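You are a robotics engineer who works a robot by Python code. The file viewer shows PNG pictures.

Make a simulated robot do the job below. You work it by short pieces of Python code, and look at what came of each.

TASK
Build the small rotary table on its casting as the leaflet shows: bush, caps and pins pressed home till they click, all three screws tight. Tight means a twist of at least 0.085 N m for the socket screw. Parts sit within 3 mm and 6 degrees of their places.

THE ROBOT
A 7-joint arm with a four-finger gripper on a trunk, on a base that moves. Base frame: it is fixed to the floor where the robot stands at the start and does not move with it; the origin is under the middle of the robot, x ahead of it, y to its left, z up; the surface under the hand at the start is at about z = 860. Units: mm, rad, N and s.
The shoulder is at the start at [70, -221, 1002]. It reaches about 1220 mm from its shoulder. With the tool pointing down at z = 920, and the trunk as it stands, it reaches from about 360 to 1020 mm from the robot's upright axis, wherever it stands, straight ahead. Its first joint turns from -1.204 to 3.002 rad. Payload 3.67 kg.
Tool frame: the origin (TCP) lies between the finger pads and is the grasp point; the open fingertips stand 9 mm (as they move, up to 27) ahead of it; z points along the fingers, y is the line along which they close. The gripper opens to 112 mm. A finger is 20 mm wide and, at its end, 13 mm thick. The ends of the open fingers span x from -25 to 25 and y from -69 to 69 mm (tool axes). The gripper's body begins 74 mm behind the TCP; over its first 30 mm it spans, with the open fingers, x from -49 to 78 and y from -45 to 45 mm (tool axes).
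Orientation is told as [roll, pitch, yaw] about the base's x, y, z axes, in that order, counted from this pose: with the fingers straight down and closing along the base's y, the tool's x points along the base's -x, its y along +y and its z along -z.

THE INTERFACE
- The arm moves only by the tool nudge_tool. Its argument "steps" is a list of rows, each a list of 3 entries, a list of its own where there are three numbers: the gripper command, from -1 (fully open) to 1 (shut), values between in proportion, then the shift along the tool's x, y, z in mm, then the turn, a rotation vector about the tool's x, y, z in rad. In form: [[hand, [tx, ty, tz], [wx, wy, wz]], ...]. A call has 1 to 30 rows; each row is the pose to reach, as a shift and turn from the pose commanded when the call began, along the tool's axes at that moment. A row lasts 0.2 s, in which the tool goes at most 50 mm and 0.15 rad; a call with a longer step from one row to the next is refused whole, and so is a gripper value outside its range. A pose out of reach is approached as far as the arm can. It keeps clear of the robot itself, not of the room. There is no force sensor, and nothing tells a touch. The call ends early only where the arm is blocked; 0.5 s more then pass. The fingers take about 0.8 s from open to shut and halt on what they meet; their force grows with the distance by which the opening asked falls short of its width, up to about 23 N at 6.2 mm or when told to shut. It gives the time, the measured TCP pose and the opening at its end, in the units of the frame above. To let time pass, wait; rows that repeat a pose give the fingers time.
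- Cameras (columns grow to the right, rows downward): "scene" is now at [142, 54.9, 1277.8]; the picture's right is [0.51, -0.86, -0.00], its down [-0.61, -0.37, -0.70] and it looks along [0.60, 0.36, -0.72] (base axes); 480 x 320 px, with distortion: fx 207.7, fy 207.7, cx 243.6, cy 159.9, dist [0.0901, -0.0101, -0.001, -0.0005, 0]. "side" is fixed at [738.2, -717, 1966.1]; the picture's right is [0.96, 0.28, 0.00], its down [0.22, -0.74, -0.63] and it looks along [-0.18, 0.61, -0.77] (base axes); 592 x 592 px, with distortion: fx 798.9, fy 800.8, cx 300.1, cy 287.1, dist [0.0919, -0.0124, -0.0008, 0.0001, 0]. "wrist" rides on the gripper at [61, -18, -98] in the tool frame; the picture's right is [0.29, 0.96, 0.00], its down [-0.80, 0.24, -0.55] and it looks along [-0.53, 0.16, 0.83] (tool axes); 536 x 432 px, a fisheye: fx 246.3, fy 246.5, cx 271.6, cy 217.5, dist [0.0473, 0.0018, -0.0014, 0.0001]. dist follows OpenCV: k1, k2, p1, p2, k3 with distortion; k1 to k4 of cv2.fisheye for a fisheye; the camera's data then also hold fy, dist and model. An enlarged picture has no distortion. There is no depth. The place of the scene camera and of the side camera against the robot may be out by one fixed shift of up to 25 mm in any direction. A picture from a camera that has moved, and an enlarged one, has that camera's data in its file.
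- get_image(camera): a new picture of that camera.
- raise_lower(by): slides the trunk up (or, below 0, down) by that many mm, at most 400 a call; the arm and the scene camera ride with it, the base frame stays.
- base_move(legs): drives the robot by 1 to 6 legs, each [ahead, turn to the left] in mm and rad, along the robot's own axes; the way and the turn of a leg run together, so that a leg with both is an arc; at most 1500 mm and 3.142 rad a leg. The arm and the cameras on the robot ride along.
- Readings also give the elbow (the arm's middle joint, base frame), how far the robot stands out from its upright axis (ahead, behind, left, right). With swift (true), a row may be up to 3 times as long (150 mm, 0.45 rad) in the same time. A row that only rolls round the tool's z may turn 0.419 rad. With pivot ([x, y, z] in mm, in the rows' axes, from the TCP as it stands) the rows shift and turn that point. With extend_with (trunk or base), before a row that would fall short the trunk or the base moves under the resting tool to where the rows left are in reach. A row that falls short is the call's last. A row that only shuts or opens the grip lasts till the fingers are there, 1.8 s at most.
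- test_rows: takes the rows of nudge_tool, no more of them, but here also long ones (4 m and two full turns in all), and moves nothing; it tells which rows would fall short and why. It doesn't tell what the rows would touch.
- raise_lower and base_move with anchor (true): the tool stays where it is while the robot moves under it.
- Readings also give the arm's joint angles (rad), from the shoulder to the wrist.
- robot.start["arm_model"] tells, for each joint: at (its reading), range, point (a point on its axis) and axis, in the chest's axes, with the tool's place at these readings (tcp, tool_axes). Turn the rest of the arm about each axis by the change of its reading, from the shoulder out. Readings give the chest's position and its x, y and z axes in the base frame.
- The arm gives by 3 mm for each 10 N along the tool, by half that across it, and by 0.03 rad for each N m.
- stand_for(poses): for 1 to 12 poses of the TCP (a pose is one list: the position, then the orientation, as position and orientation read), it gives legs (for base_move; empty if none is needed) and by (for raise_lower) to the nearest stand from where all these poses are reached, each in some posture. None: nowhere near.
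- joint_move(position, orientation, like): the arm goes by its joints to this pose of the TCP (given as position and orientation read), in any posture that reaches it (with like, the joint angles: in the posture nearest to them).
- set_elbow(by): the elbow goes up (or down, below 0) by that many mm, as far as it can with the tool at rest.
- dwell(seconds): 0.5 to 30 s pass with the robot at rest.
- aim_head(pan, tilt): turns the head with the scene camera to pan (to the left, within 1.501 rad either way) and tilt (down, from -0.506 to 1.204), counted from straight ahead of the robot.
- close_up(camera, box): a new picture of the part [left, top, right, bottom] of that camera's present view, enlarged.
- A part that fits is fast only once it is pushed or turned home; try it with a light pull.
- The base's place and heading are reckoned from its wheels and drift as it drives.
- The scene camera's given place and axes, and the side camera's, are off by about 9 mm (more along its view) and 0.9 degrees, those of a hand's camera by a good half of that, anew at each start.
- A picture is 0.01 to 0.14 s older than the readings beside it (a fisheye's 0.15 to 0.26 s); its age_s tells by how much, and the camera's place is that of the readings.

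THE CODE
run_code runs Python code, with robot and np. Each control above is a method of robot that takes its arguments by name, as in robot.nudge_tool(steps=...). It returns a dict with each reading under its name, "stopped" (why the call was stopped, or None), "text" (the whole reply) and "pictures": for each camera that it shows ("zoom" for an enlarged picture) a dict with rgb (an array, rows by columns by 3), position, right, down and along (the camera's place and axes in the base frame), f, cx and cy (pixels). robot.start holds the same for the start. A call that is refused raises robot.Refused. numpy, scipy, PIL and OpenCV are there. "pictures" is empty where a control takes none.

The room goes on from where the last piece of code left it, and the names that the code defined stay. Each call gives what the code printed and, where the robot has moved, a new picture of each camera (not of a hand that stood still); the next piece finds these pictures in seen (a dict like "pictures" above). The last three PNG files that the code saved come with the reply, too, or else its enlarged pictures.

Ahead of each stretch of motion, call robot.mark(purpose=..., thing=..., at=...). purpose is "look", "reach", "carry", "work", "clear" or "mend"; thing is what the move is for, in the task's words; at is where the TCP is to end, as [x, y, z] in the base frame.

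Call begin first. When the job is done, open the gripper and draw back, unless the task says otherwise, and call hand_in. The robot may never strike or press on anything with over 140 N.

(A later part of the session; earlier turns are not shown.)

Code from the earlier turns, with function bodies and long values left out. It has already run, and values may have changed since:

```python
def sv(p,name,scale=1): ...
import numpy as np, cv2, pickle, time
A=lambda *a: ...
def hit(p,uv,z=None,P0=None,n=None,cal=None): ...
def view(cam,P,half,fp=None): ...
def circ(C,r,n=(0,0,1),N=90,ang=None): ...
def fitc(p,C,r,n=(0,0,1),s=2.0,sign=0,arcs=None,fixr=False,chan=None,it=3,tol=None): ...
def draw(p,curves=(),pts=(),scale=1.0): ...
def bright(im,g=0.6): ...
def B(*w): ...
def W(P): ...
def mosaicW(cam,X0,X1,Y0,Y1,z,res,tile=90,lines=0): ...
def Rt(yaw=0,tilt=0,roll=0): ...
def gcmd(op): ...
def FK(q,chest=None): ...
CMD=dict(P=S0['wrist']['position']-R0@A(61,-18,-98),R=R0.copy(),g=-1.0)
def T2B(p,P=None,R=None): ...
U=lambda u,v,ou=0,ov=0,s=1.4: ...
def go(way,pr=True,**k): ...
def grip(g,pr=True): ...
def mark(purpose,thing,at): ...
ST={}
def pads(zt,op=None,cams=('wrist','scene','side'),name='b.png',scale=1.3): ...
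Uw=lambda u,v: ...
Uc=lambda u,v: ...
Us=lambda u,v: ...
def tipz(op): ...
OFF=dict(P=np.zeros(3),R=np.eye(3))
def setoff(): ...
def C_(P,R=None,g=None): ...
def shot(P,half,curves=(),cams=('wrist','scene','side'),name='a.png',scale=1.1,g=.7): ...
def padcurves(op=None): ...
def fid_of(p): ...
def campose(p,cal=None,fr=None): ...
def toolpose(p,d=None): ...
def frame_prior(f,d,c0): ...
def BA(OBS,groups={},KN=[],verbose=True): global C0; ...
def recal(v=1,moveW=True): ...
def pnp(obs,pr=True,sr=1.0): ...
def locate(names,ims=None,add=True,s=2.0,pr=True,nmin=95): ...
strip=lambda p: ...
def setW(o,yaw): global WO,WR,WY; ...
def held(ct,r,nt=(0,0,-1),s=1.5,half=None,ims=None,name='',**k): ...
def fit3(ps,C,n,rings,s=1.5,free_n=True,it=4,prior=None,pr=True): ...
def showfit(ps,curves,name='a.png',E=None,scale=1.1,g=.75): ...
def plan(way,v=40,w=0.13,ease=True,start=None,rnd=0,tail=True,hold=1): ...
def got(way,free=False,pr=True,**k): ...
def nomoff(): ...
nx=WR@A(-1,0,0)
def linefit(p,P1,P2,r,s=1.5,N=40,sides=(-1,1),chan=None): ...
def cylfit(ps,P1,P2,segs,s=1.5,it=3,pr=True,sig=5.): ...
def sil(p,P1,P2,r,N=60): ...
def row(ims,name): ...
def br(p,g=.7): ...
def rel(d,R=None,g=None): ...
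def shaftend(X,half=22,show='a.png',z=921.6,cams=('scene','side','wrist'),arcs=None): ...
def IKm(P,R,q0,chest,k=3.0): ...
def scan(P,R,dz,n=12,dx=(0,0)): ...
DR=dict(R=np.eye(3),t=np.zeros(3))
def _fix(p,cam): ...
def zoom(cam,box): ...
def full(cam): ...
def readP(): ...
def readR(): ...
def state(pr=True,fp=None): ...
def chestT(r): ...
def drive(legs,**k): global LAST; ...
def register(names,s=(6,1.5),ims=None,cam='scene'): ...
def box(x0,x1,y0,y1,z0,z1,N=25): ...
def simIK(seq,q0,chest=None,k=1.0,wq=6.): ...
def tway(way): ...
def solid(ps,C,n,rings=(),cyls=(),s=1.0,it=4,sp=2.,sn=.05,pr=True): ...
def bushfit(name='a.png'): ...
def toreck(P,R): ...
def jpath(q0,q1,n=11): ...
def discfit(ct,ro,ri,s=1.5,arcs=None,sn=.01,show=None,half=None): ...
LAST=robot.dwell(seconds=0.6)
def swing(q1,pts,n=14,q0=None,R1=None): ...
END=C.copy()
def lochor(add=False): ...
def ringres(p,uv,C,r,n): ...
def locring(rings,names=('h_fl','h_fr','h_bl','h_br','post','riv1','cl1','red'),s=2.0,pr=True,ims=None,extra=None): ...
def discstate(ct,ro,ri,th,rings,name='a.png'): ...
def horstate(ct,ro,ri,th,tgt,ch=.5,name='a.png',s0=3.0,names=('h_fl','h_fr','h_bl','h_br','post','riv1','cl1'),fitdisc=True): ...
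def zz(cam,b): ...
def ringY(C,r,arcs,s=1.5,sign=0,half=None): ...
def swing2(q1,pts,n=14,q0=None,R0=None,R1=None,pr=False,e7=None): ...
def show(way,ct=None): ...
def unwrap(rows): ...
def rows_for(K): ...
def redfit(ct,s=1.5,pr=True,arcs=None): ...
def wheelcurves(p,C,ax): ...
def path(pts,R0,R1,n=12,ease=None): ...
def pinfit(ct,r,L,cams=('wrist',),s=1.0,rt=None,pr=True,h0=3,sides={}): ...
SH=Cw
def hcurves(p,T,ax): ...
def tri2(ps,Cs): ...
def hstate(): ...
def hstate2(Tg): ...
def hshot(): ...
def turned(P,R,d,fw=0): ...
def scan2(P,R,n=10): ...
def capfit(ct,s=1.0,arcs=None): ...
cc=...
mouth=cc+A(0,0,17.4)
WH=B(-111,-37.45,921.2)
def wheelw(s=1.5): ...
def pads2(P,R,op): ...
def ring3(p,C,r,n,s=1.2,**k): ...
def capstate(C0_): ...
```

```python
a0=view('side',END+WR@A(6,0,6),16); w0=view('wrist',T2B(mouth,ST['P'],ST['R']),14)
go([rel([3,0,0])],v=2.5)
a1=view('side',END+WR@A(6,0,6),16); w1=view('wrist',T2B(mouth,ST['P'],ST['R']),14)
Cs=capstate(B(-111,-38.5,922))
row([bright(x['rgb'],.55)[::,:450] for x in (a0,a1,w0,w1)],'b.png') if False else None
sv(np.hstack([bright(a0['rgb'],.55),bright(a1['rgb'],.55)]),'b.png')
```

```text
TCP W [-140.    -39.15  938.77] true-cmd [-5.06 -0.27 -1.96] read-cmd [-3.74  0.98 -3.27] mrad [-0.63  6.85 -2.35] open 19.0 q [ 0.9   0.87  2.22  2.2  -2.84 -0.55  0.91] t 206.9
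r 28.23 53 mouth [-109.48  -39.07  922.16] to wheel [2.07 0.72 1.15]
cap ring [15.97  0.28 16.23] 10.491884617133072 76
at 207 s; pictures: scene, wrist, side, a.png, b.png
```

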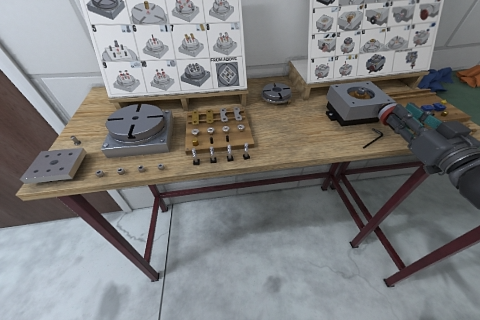

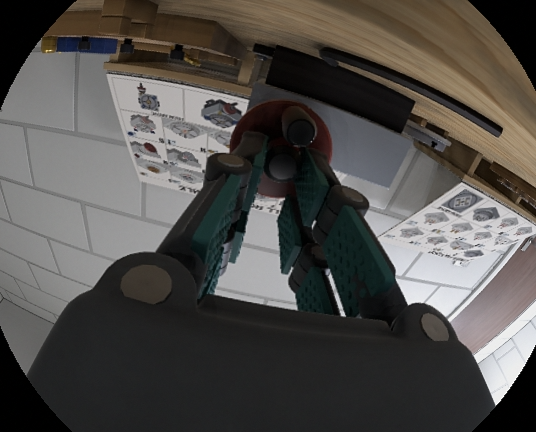

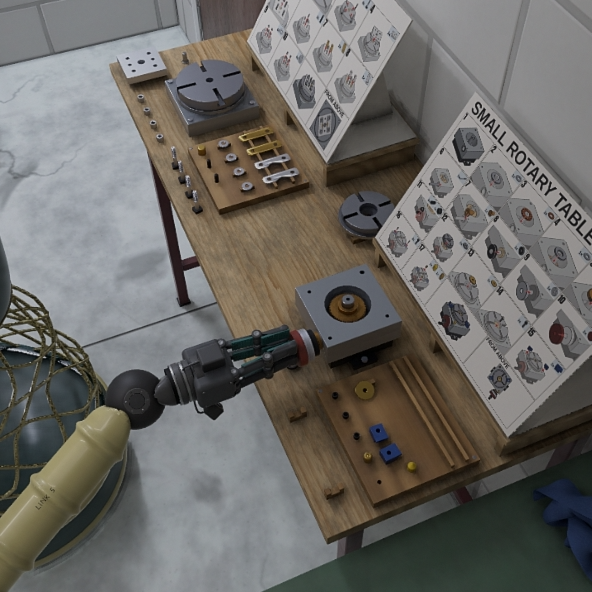

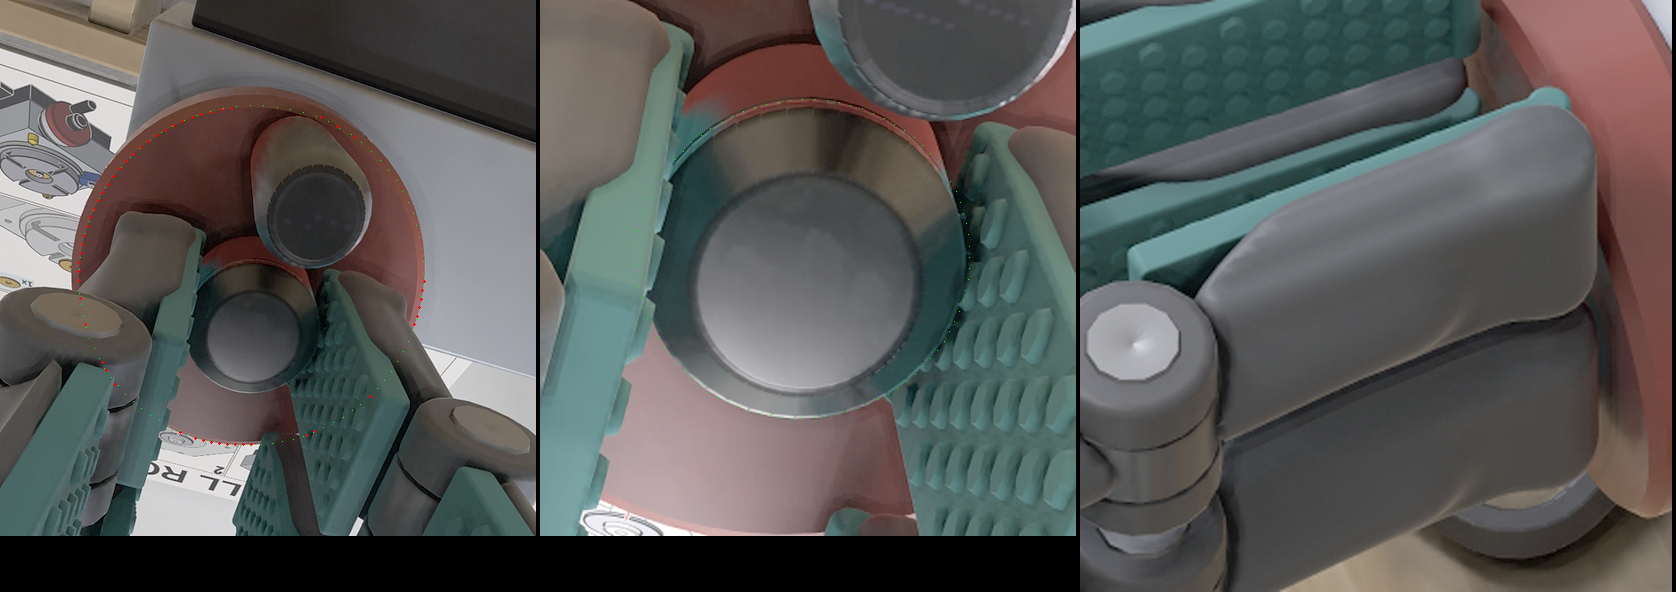

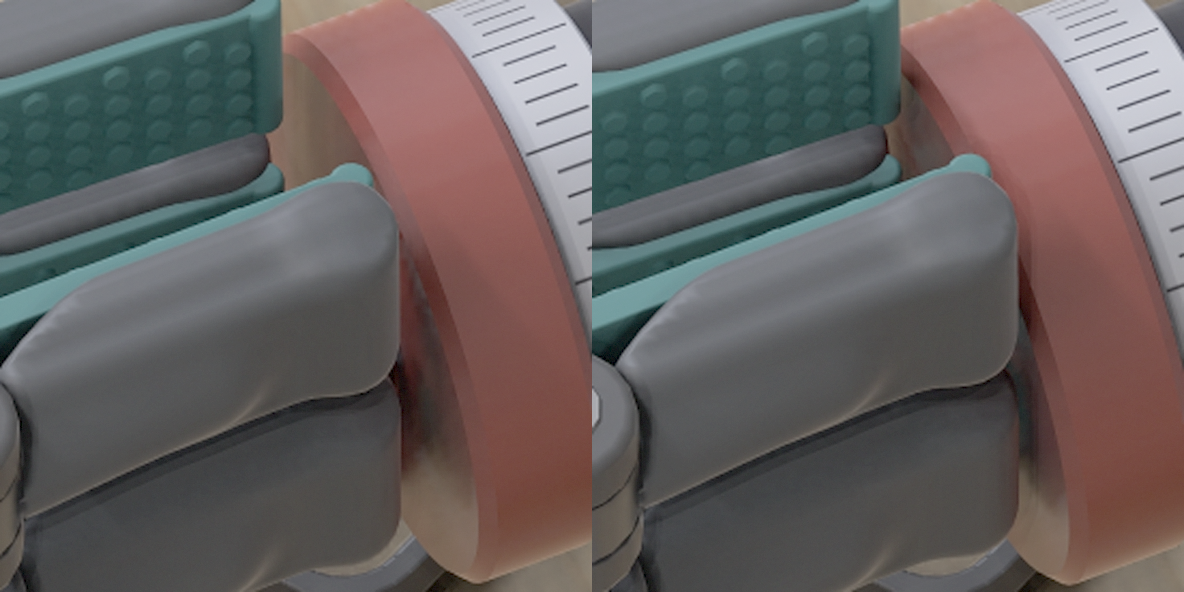

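```python
mark('work','black cap',CMD['P']+WR@A(-9.2,0,0))
go([rel([-9.2,0,0])],v=4)
a2=view('side',END+WR@A(6,0,6),16)
Cs=capstate(B(-111,-38.5,922))
sv(np.hstack([bright(a1['rgb'],.55),bright(a2['rgb'],.55)]),'b.png')
```

```text
TCP W [-143.26  -38.89  938.23] true-cmd [ 0.88 -0.   -2.5 ] read-cmd [ 1.54  1.11 -2.97] mrad [ 1.36 -0.43 -0.85] open 19.0 q [ 0.89  0.87  2.23  2.2  -2.85 -0.54  0.92] t 207.9
r 29.8 85 mouth [-112.62  -38.73  921.83] to wheel [-1.98 -0.49 -0.51]
cap ring [15.86  0.51 16.23] 10.498294004267777 79
at 208 s; pictures: scene, wrist, side, a.png, b.png
```

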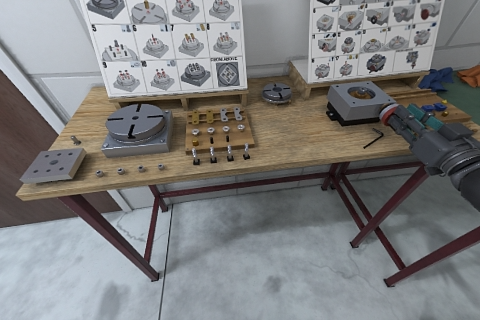

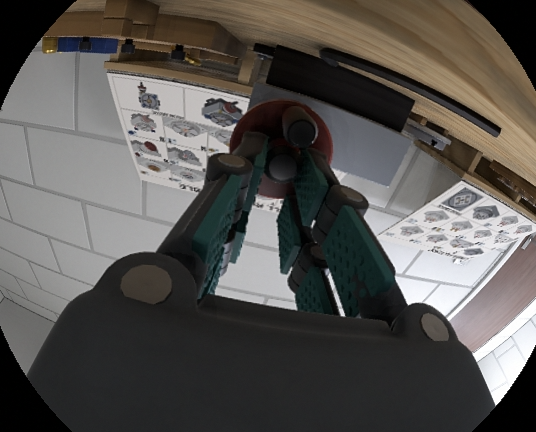

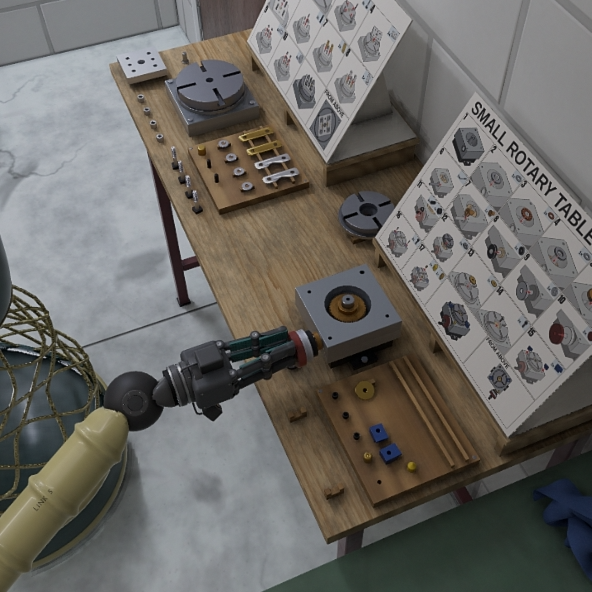

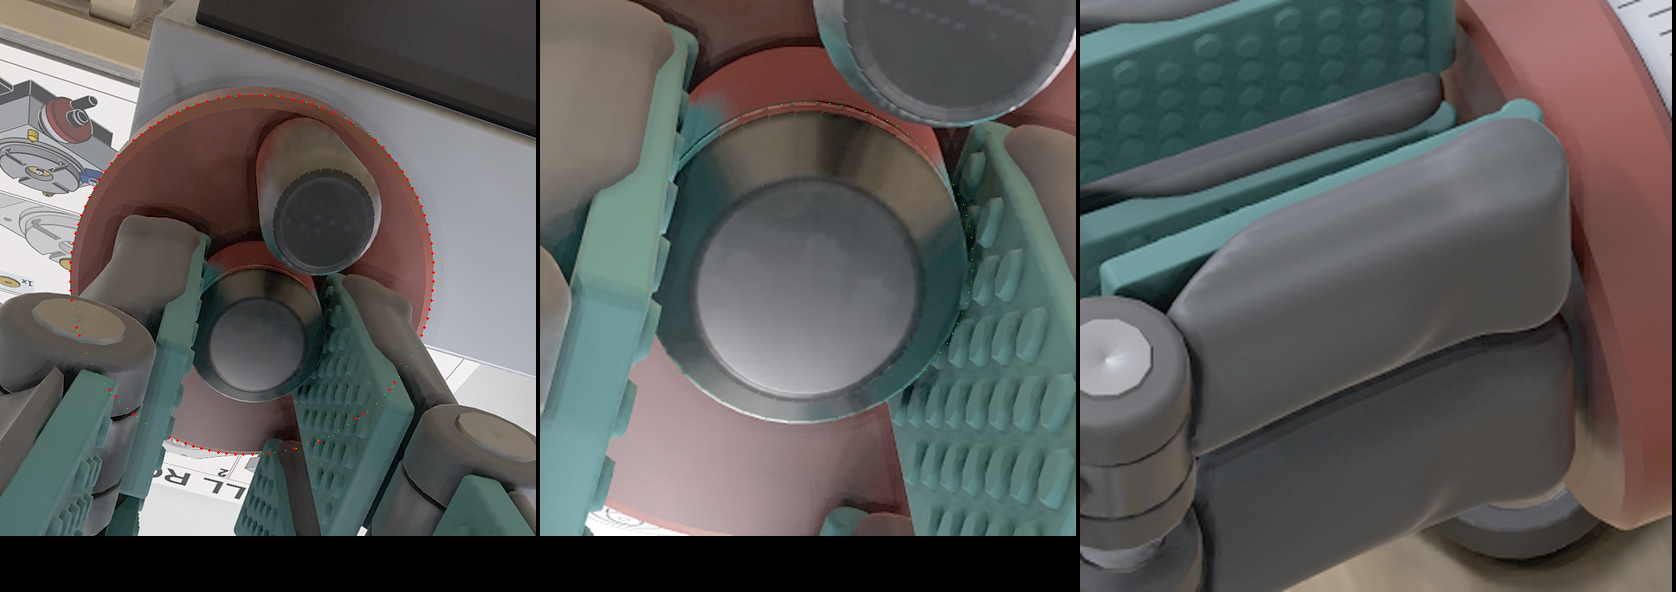

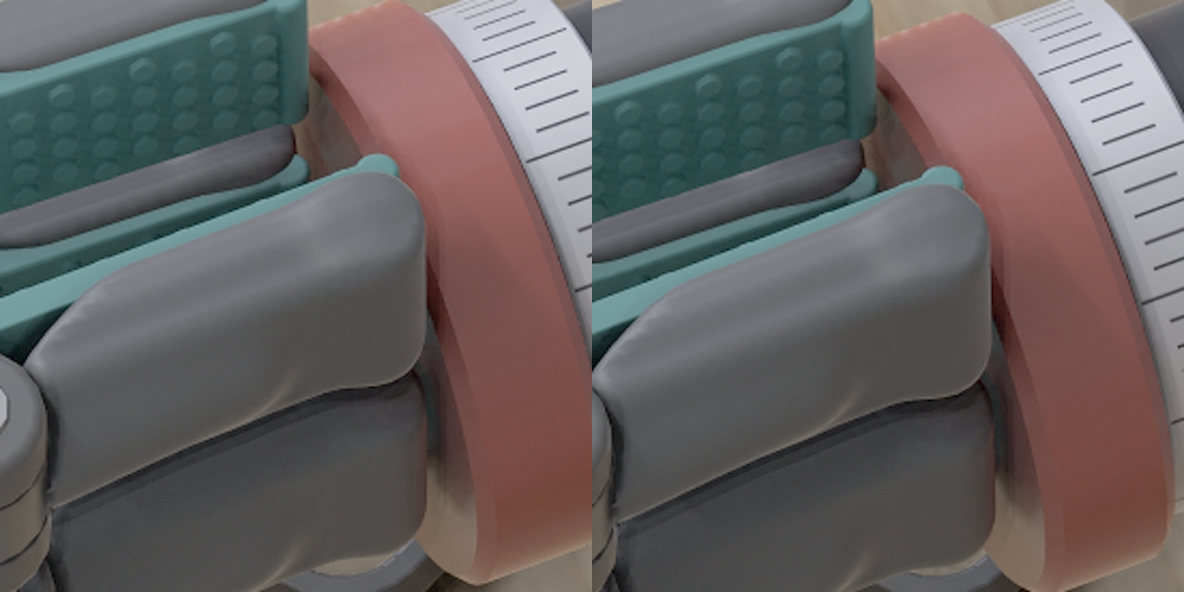

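```python
print(tipz(0),tipz(19),tipz(30))
mark('work','black cap',CMD['P']+WR@A(-5,0,0))
grip(gcmd(30),pr=False)
go([rel([-21,0,-.6])],v=14,tail=False,hold=0,pr=False)
ps0=view('side',END+WR@A(4,0,0),26)
grip(1)
ps1=view('side',END+WR@A(0,0,0),26); pc1=view('scene',END+WR@A(0,0,0),36)
def capc(X): return [circ(B(X,-37.55,921.5),7.15,nx),circ(B(X+3,-37.55,921.5),10,nx)]
row([draw(br(p,.55),capc(-132.5)) for p in (ps0,ps1,pc1)],'a.png')
```

```text
24.829063970507747 26.693326832439077 26.999181812096076
TCP W [-164.78  -37.43  937.05] true-cmd [ 0.35  1.46 -3.08] read-cmd [ 1.7  -0.82 -3.87] mrad [ 2.89 -0.41 -0.15] open 0.0 q [ 0.86  0.91  2.25  2.24 -2.86 -0.54  0.93] t 210.2
at 210 s; pictures: scene, wrist, side, a.png
```

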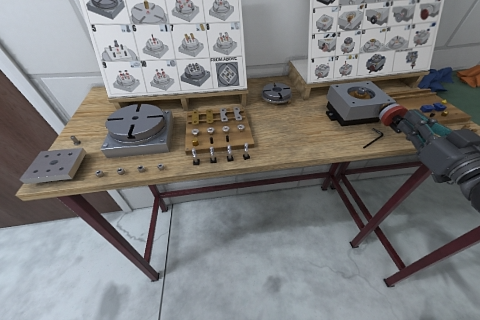

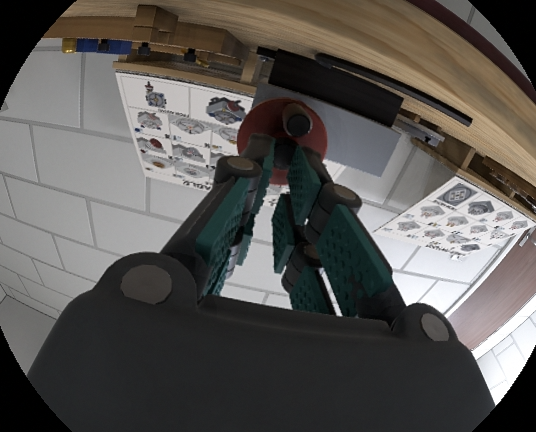

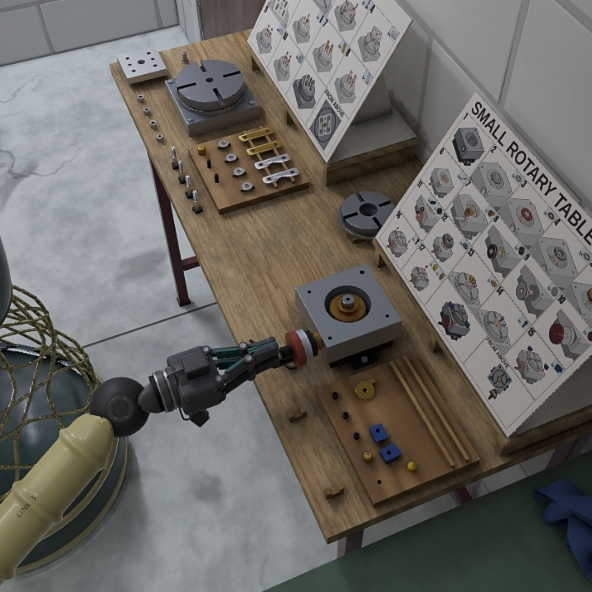

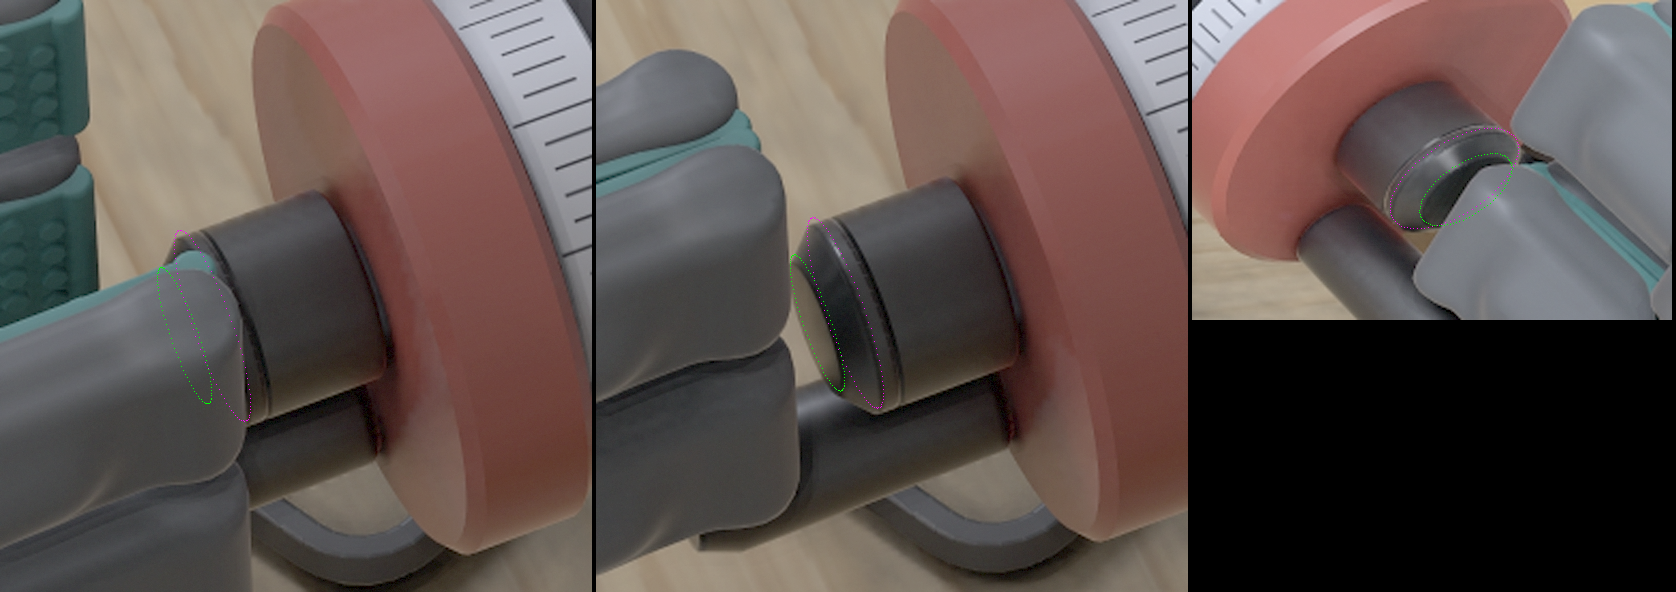

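```python
go([rel([6,0,0])],v=8,tail=False,hold=0,pr=False)
go([rel([14.3,0,0])],v=3.5)
ps1=view('side',END+WR@A(12,0,0),40); pc1=view('scene',END+WR@A(12,0,0),50)
row([draw(br(p,.55),capc(-129)+wheelcurves(p,B(-111,-37.5,921.3),-nx)) for p in (ps1,pc1)],'a.png')
```

```text
TCP W [-156.38  -38.27  939.22] true-cmd [-11.54   0.61  -0.91] read-cmd [-10.33   1.15  -1.67] mrad [ 1.72  7.85 -1.02] open 0.0 q [ 0.89  0.89  2.23  2.22 -2.84 -0.55  0.92] t 212.0
at 212 s; pictures: scene, wrist, side, a.png
```

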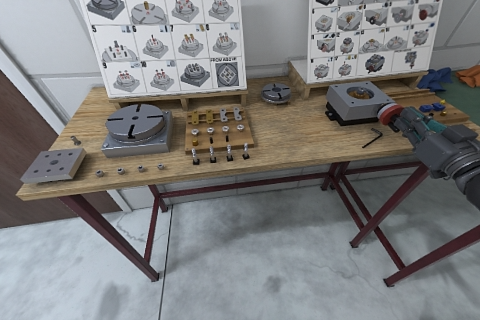

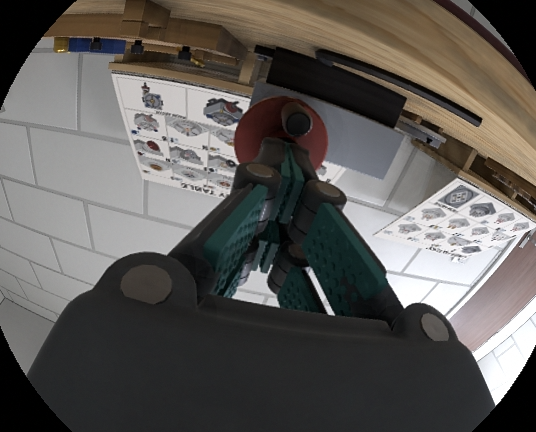

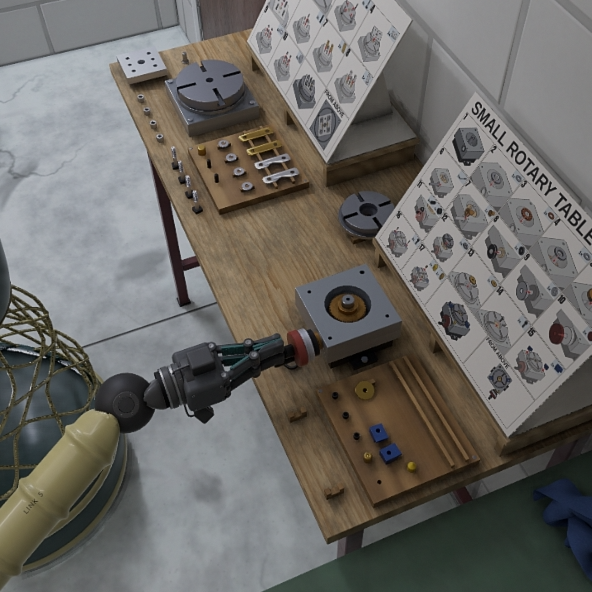

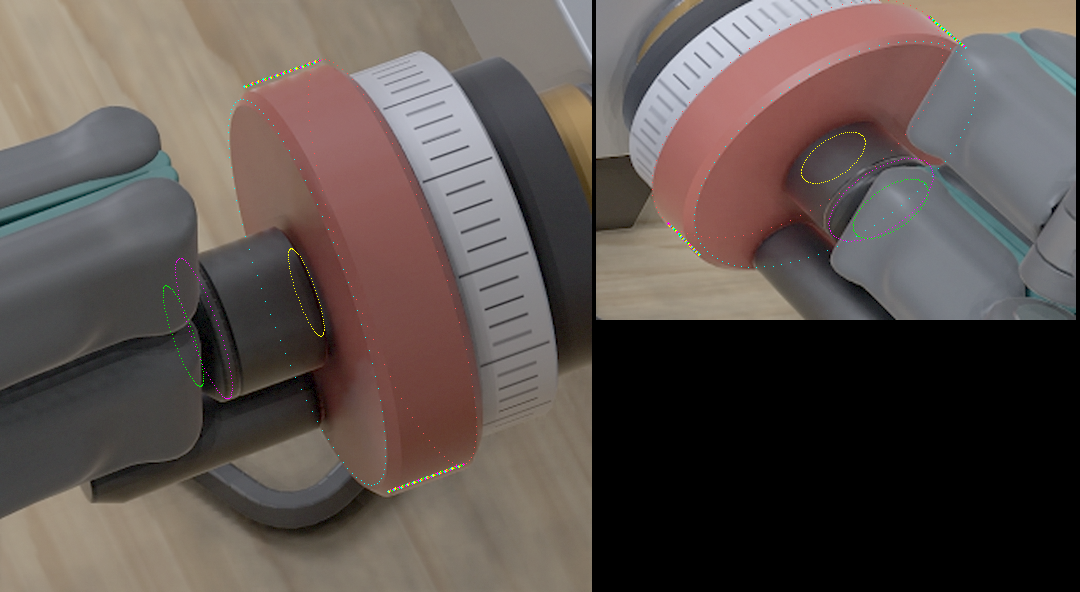

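```python
TB=B(143.2,211.6,894)
ps=view('side',TB-A(0,0,12),72); pc=view('scene',TB-A(0,0,12),95)
sv(br(ps,.7),'a.png',scale=1.6); sv(br(pc,.7),'b.png',scale=2)
m=mosaicW('side',20,260,80,380,894,.3,lines=20); sv(m,'c.png')
```

```text
at 212 s; pictures: a.png, b.png, c.png
```

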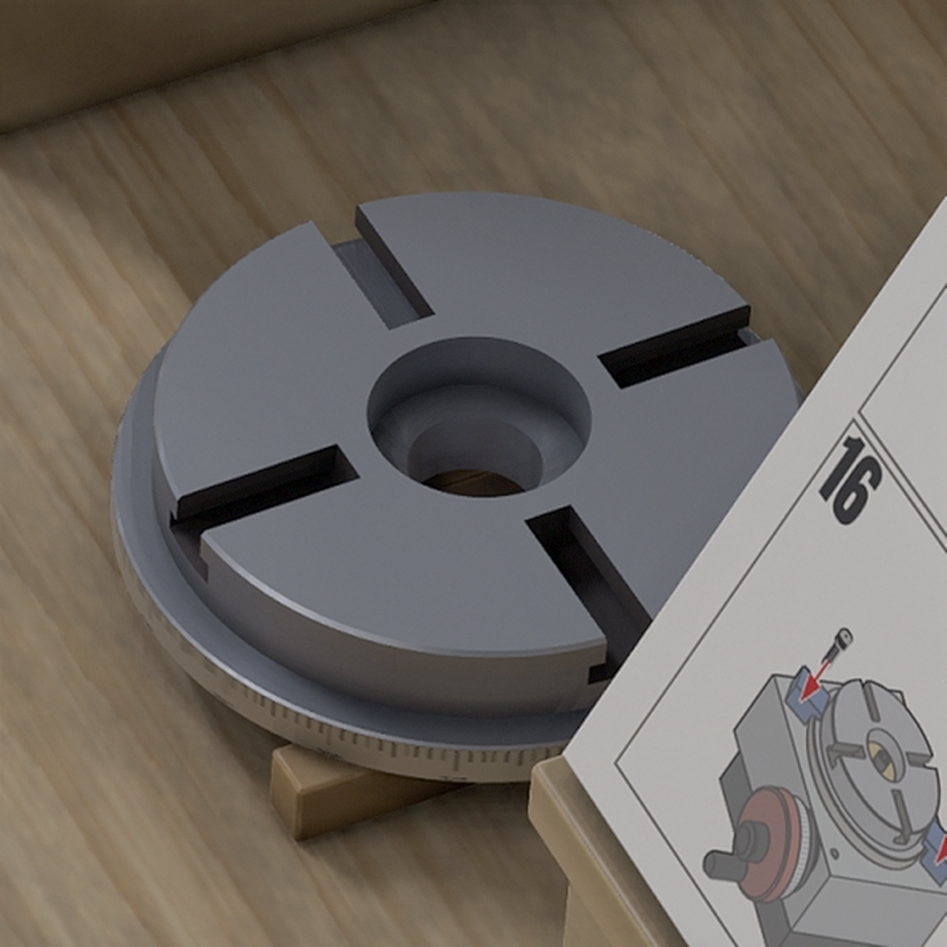

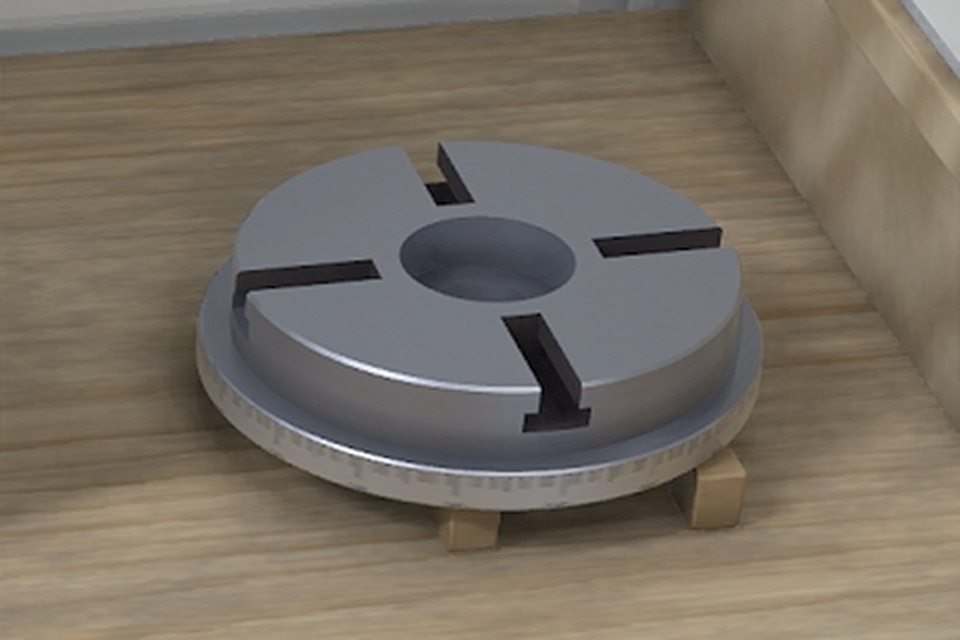

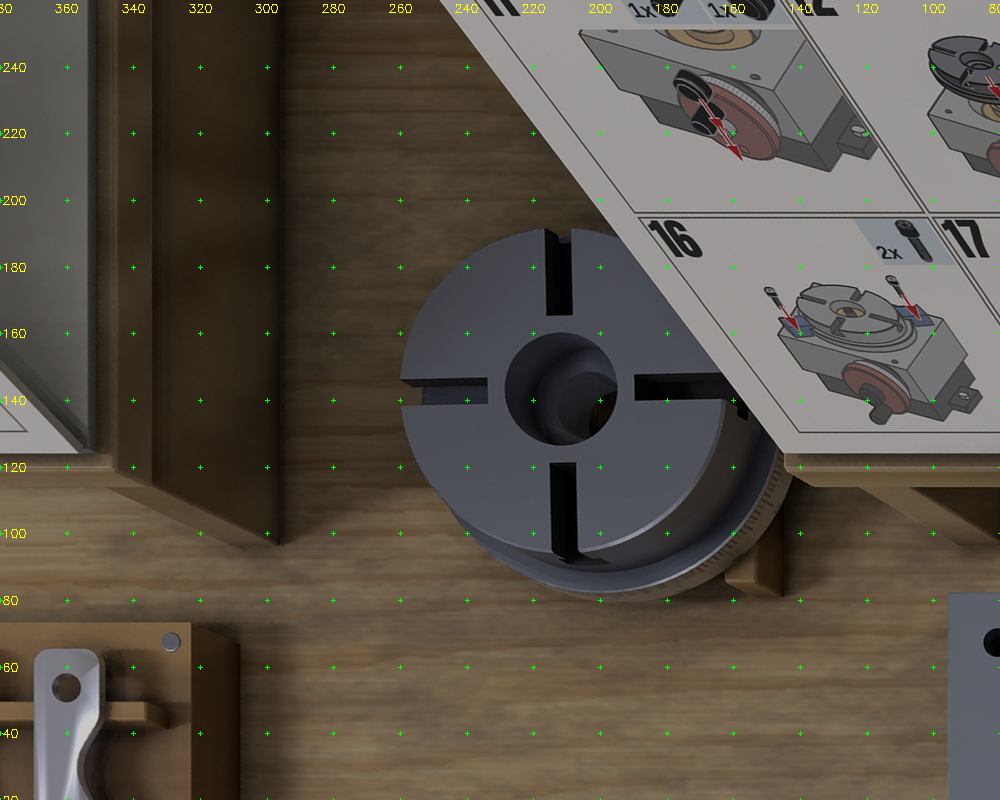

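```python
fs=fitc(ps,TB,17,s=1.5); fc=fitc(pc,TB,17,s=1.5); TB=tri2((ps,pc),(fs['C'],fc['C'])); print(W(TB),fs['r'],fc['r'])
def rz(p,pts):
    "radius as a function of assumed depth for picked pixels"
    for name,uv in pts:
        print(name,[(int(d),round(float(np.hypot(*(hit(p,A(uv),TB[2]-d)-TB)[:2])),1)) for d in (0,1,8,10,12,14,16,18,20,22,24,26)])
cur=lambda:[circ(TB,17),circ(TB,48.2),circ(TB-A(0,0,.8),49),circ(TB-A(0,0,16),49),circ(TB-A(0,0,16),54.3),circ(TB-A(0,0,24),55),circ(TB-A(0,0,11),17),circ(TB-A(0,0,11),10.2),circ(TB-A(0,0,24),10.2)]
sv(draw(br(ps,.7),cur(),scale=1.6),'a.png'); sv(draw(br(pc,.7),cur(),scale=2),'b.png')
for uv in ((338,446),(358,477),(597,355),(621,388),(388,328),(434,315),(526,520),(569,506)):
    d=W(hit(ps,A(uv)/1.6,TB[2]))-W(TB); print(d[:2])
```

```text
[143.25 211.66 894.32] 16.95582627678702 16.958722099769425
[-22.18   2.72]
[-22.23  -4.31]
[22.08  4.31]
[22.27 -3.39]
[-4.43 22.17]
[ 3.2  21.87]
[ -3.11 -22.37]
[  4.06 -22.35]
at 212 s; pictures: a.png, b.png
```

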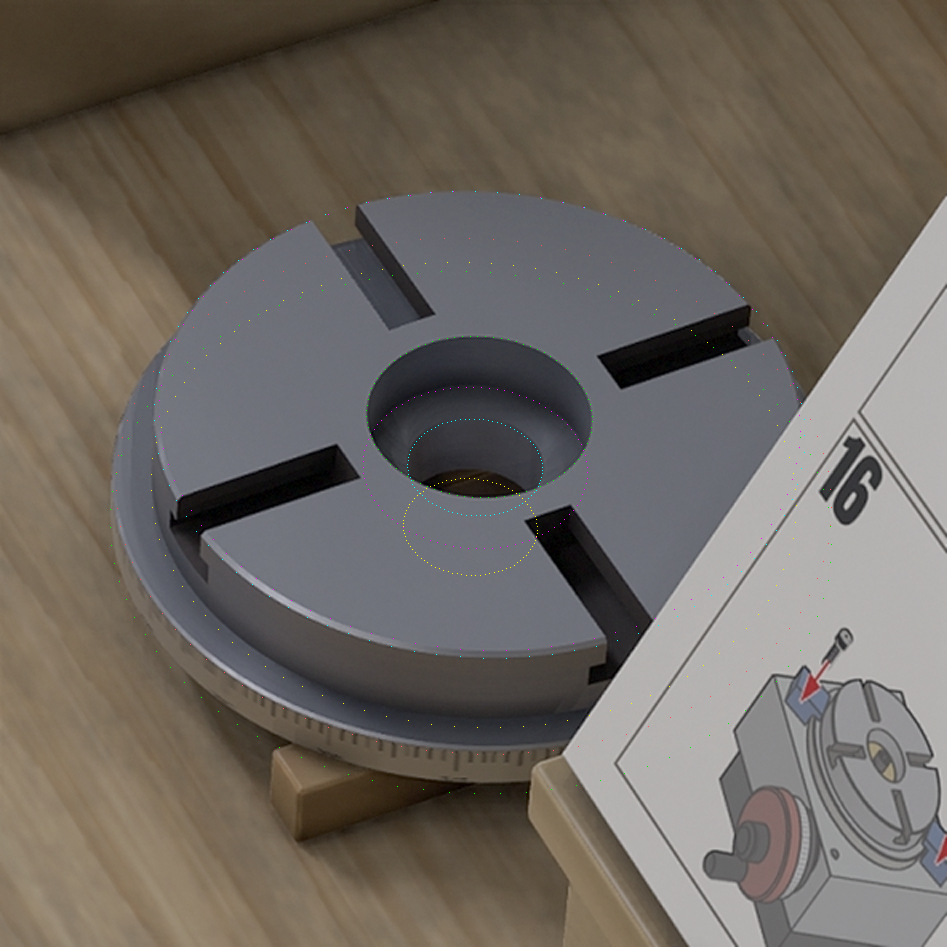

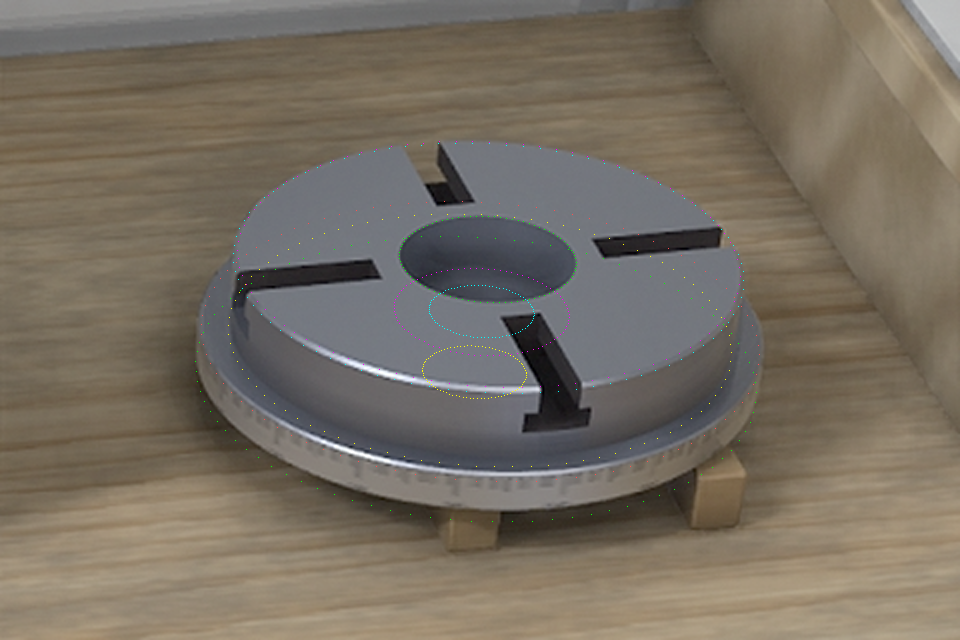

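```python
print([(o,round(tipz(o),1)) for o in (90,95,98,104,108,112)])
Rd=Rt(-45+1.4); Pg=TB+Rd@A(15,0,0); Pg[2]=894.2-12.3+tipz(97); Pd=Pg+A(0,0,32); print(W(Pg))
back=CMD['P']+WR@A(-36,0,2)
way=[(back,CMD['R'],1)]+path([back,B(-190,-25,952),B(-186,40,975),B(-120,160,1000),B(20,225,990),B(115,224,962),Pd],CMD['R'],Rd,n=16,ease=lambda s:min(1,s*1.35))
way[3]=way[3]+(1,); way[10]=way[10]+(gcmd(111),)
show(way); print(tway(way))
q0=A(LAST['joint angles']); seq=plan(way,v=38,w=.11,rnd=12); print(len(seq))
for q,e in simIK(seq,q0)[::3]: print(q,round(e,1),W(DR['R']@FK(q)[2][3]+DR['t']).round())
print([round(s[2],2) for s in seq])
```

```text
[(90, np.float64(18.3)), (95, np.float64(16.6)), (98, np.float64(15.5)), (104, np.float64(13.0)), (108, np.float64(11.1)), (112, np.float64(9.0))]
[132.39 222.   898.38]
[-181.  -39.  942.] [ 1.  0. -0.] tip [-155.  -39.  942.] box [-271.  -39.  991.] cam [-269.  -57.  857.] 
[-189.  -13.  956.] [ 0.99 -0.05 -0.13] tip [-163.  -14.  953.] box [-272.  -11. 1016.] cam [-288.  -22.  882.] 
[-187.   18.  967.] [ 0.96 -0.09 -0.25] tip [-162.   15.  961.] box [-262.   20. 1037.] cam [-295.   17.  906.] 
[-182.   47.  977.] [ 0.92 -0.12 -0.38] tip [-158.   44.  967.] box [-247.   50. 1055.] cam [-296.   55.  929.] 
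[-167.   75.  982.] [ 0.86 -0.14 -0.49] tip [-144.   72.  970.] box [-221.   76. 1069.] cam [-285.   91.  950.] 
[-151.  103.  988.] [ 0.78 -0.15 -0.6 ] tip [-131.   99.  972.] box [-195.  102. 1081.] cam [-272.  126.  972.] 
[-136.  131.  994.] [ 0.69 -0.16 -0.71] tip [-118.  127.  976.] box [-168.  127. 1091.] cam [-256.  160.  994.] 
[-121.  159. 1000.] [ 0.59 -0.15 -0.79] tip [-105.  155.  979.] box [-140.  151. 1100.] cam [-238.  194. 1017.] 
[-92. 173. 998.] [ 0.48 -0.14 -0.87] tip [-79. 169. 975.] box [ -99.  161. 1099.] cam [-204.  212. 1031.] 
[-63. 187. 996.] [ 0.36 -0.11 -0.93] tip [-53. 184. 972.] box [ -58.  170. 1097.] cam [-168.  229. 1045.] 
[-33. 200. 994.] [ 0.23 -0.08 -0.97] tip [-27. 198. 969.] box [ -17.  178. 1092.] cam [-129.  245. 1058.] 
[ -4. 214. 992.] [ 0.11 -0.04 -0.99] tip [ -1. 213. 966.] box [  23.  185. 1086.] cam [ -89.  260. 1069.] 
[ 26. 225. 988.] [-0.  0. -1.] tip [ 26. 225. 962.] box [  61.  191. 1078.] cam [ -48.  271. 1076.] 
[ 57. 225. 979.] [-0.  0. -1.] tip [ 57. 225. 953.] box [  92.  191. 1069.] cam [ -17.  270. 1067.] 
[ 88. 224. 970.] [-0.  0. -1.] tip [ 88. 224. 944.] box [ 123.  190. 1060.] cam [  14.  270. 1058.] 
[117. 224. 959.] [-0.  0. -1.] tip [117. 224. 933.] box [ 152.  190. 1049.] cam [  43.  269. 1047.] 
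[132. 222. 930.] [-0.  0. -1.] tip [132. 222. 904.] box [ 168.  188. 1020.] cam [  58.  268. 1018.] 
every row is in reach
28
[ 0.88  0.89  2.24  2.22 -2.84 -0.54  0.92] 0.0 [-806. -205.  800.]
[ 1.01  0.89  2.21  2.36 -2.65 -0.89  0.96] 0.0 [-788. -220.  837.]
[ 1.23  0.68  2.14  2.35 -2.42 -1.38  1.1 ] 0.0 [-660. -220.  884.]
[ 1.4   0.45  2.09  2.19 -2.17 -1.69  1.28] 0.0 [-536. -184.  941.]
[ 1.5   0.26  2.04  1.93 -1.94 -1.84  1.39] 0.0 [-448. -130.  983.]
[ 1.54  0.17  2.    1.75 -1.82 -1.87  1.43] 0.0 [-414. -101. 1006.]
[ 1.59  0.07  1.96  1.53 -1.69 -1.91  1.44] 0.0 [-377.  -60. 1028.]
[ 1.64 -0.12  1.89  1.12 -1.65 -1.88  1.3 ] 0.0 [-324.   20. 1050.]
[ 1.64 -0.18  1.83  0.96 -1.66 -1.81  1.21] 0.0 [-307.   52. 1047.]
[ 1.65 -0.18  1.8   0.95 -1.64 -1.79  1.21] 0.0 [-307.   53. 1051.]
[np.float64(1.0), np.float64(1.0), np.float64(1.0), np.float64(1.0), np.float64(1.0), np.float64(1.0), np.float64(1.0), np.float64(1.0), np.float64(1.0), np.float64(1.0), np.float64(1.0), np.float64(1.0), np.float64(1.0), np.float64(0.92), np.float64(0.42), np.float64(-0.08), np.float64(-0.58), np.float64(-0.98), np.float64(-0.98), np.float64(-0.98), np.float64(-0.98), np.float64(-0.98), np.float64(-0.98), np.float64(-0.98), np.float64(-0.98), np.float64(-0.98), -0.98, -0.98]
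at 212 s; pictures: scene, wrist, side
```

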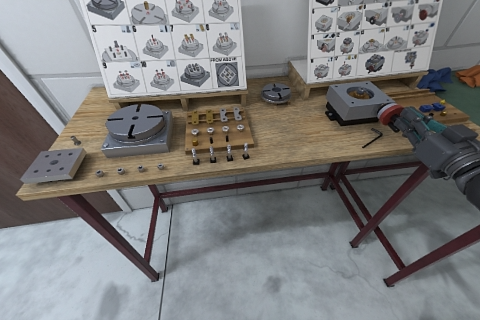

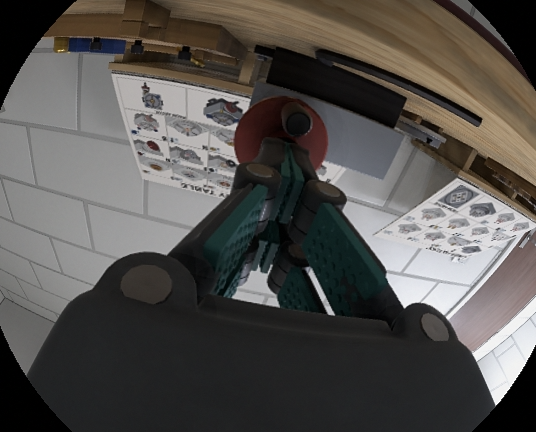

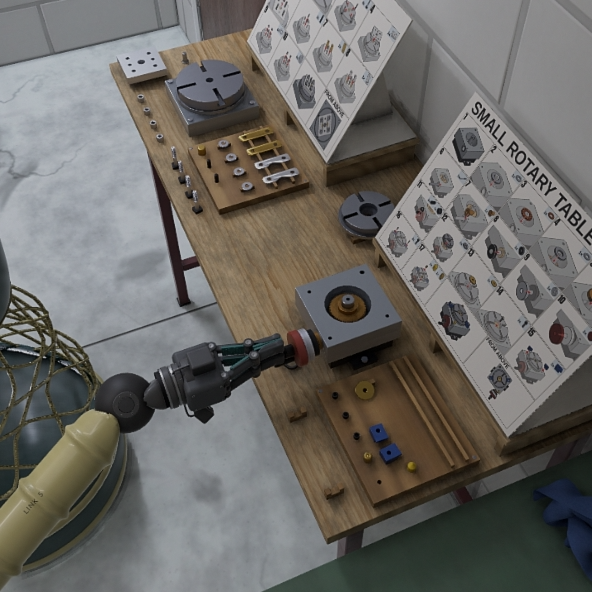

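```python
mark('clear','black cap',back)
go([(back,CMD['R'])],v=16,tail=False,hold=0,pr=False)
mark('reach','rotary table',Pd)
OFF.update(P=WR@A(0.8,0,-2.6),R=np.eye(3))
got(way[1:],v=38,w=.11,rnd=12)
print('elbow',W(A(LAST['elbow'])))
pw=view('wrist',TB,75)
f=fitc(pw,TB,17,s=3.); print(W(f['C']),f['r'],f['n'],(f['C']-ST['P'])@ST['R'])
ps=view('side',B(-105,-37,918),48)
row([draw(br(pw,.6),[circ(f['C'],17),circ(f['C'],48.2)]),draw(br(ps,.55),capc(-129)+wheelcurves(ps,B(-111,-37.5,921.3),-nx)+[circ(SH+nx*34,5,nx)])],'a.png')
```

```text
TCP W [133.86 220.99 930.12] true-cmd [ 2.27 -1.01 -2.86] read-cmd [ 1.   -0.19 -1.72] mrad [ 0.48 -3.04 -0.96] open 111.1 q [ 1.75 -0.17  1.61  0.96 -1.43 -1.68  1.21] t 219.2
elbow [-310.79   48.12 1095.33]
[144.03 210.74 894.32] 16.875804684610415 120 [-14.37  -0.48  35.82]
at 219 s; pictures: scene, wrist, side, a.png
```

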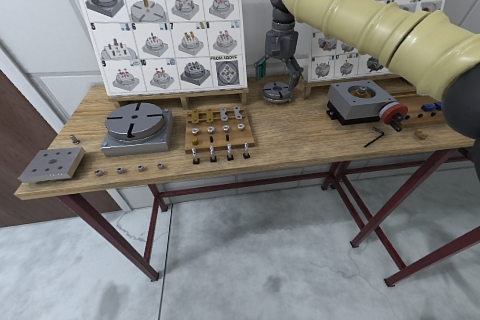

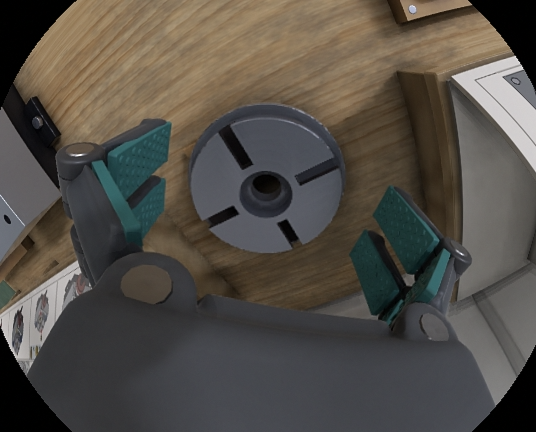

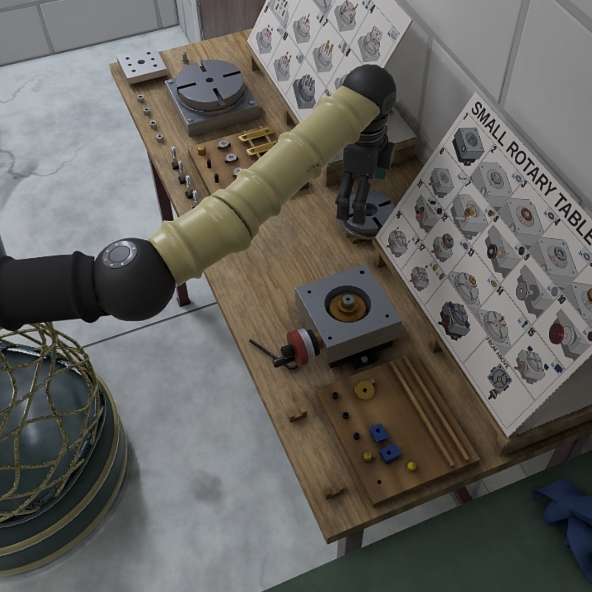

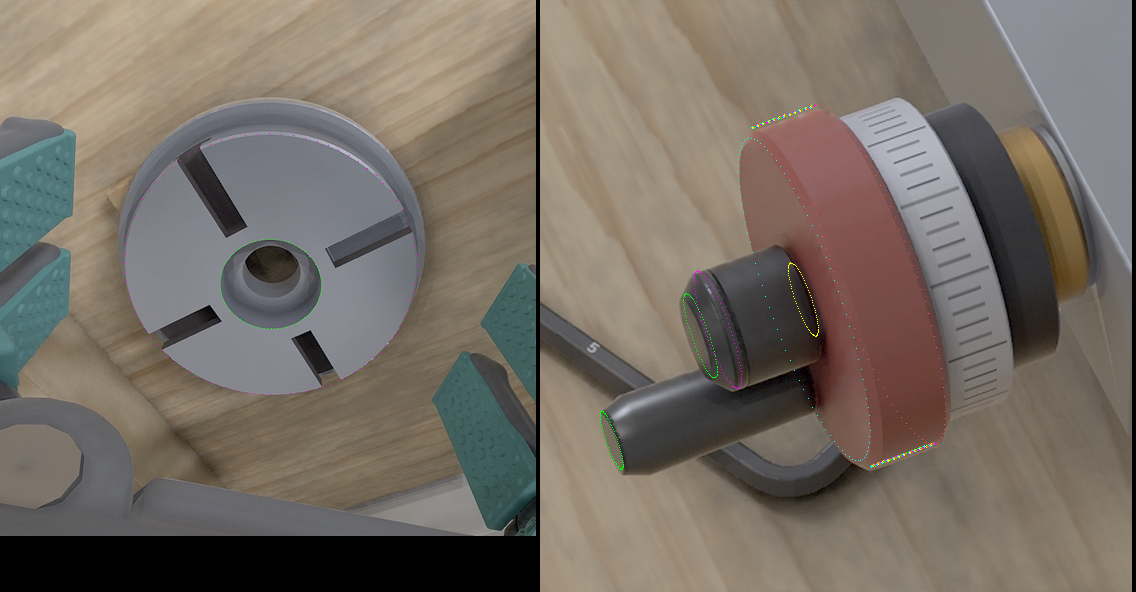

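```python
def tabfit(ct,s=1.5,pr=True):
    C=T2B(ct,ST['P'],ST['R']); n=-ST['R'][:,2]; p=view('wrist',C,66)
    C,n,E=solid([p],C,n,rings=[(0,16.96,0,None),(0,49,-.9,None)],s=s,it=5,sn=.01,sp=2,pr=False); c=(C-ST['P'])@ST['R']
    print('  table tool',c,'n',n@ST['R']*1000,'W',W(C))
    return c,draw(br(p,.6),[circ(C,16.96,n),circ(C-.9*n,49,n),circ(C-14.5*n,55,n)])
d=ST['R']@A(.6,-.5,0)
mark('reach','rotary table',Pg)
go([(CMD['P']+d+A(0,0,-32.4),None)],v=18)
c,im=tabfit(A(-15,0,3.7),s=2)
row([im,bright(view('side',TB,75)['rgb'],.7),bright(view('scene',TB,80)['rgb'],.7)],'a.png')
```

```text
TCP W [130.56 220.98 897.78] true-cmd [-0.25 -1.07 -2.79] read-cmd [ 1.74 -0.61 -3.62] mrad [ 1.12 -2.73 -3.25] open 111.1 q [ 1.72 -0.15  1.59  0.99 -1.45 -1.65  1.22] t 220.5
  table tool [-16.08   0.36   4.44] n [   4.94   -0.37 -999.99] W [142.43 210.12 893.36]
at 221 s; pictures: scene, wrist, side, a.png
```

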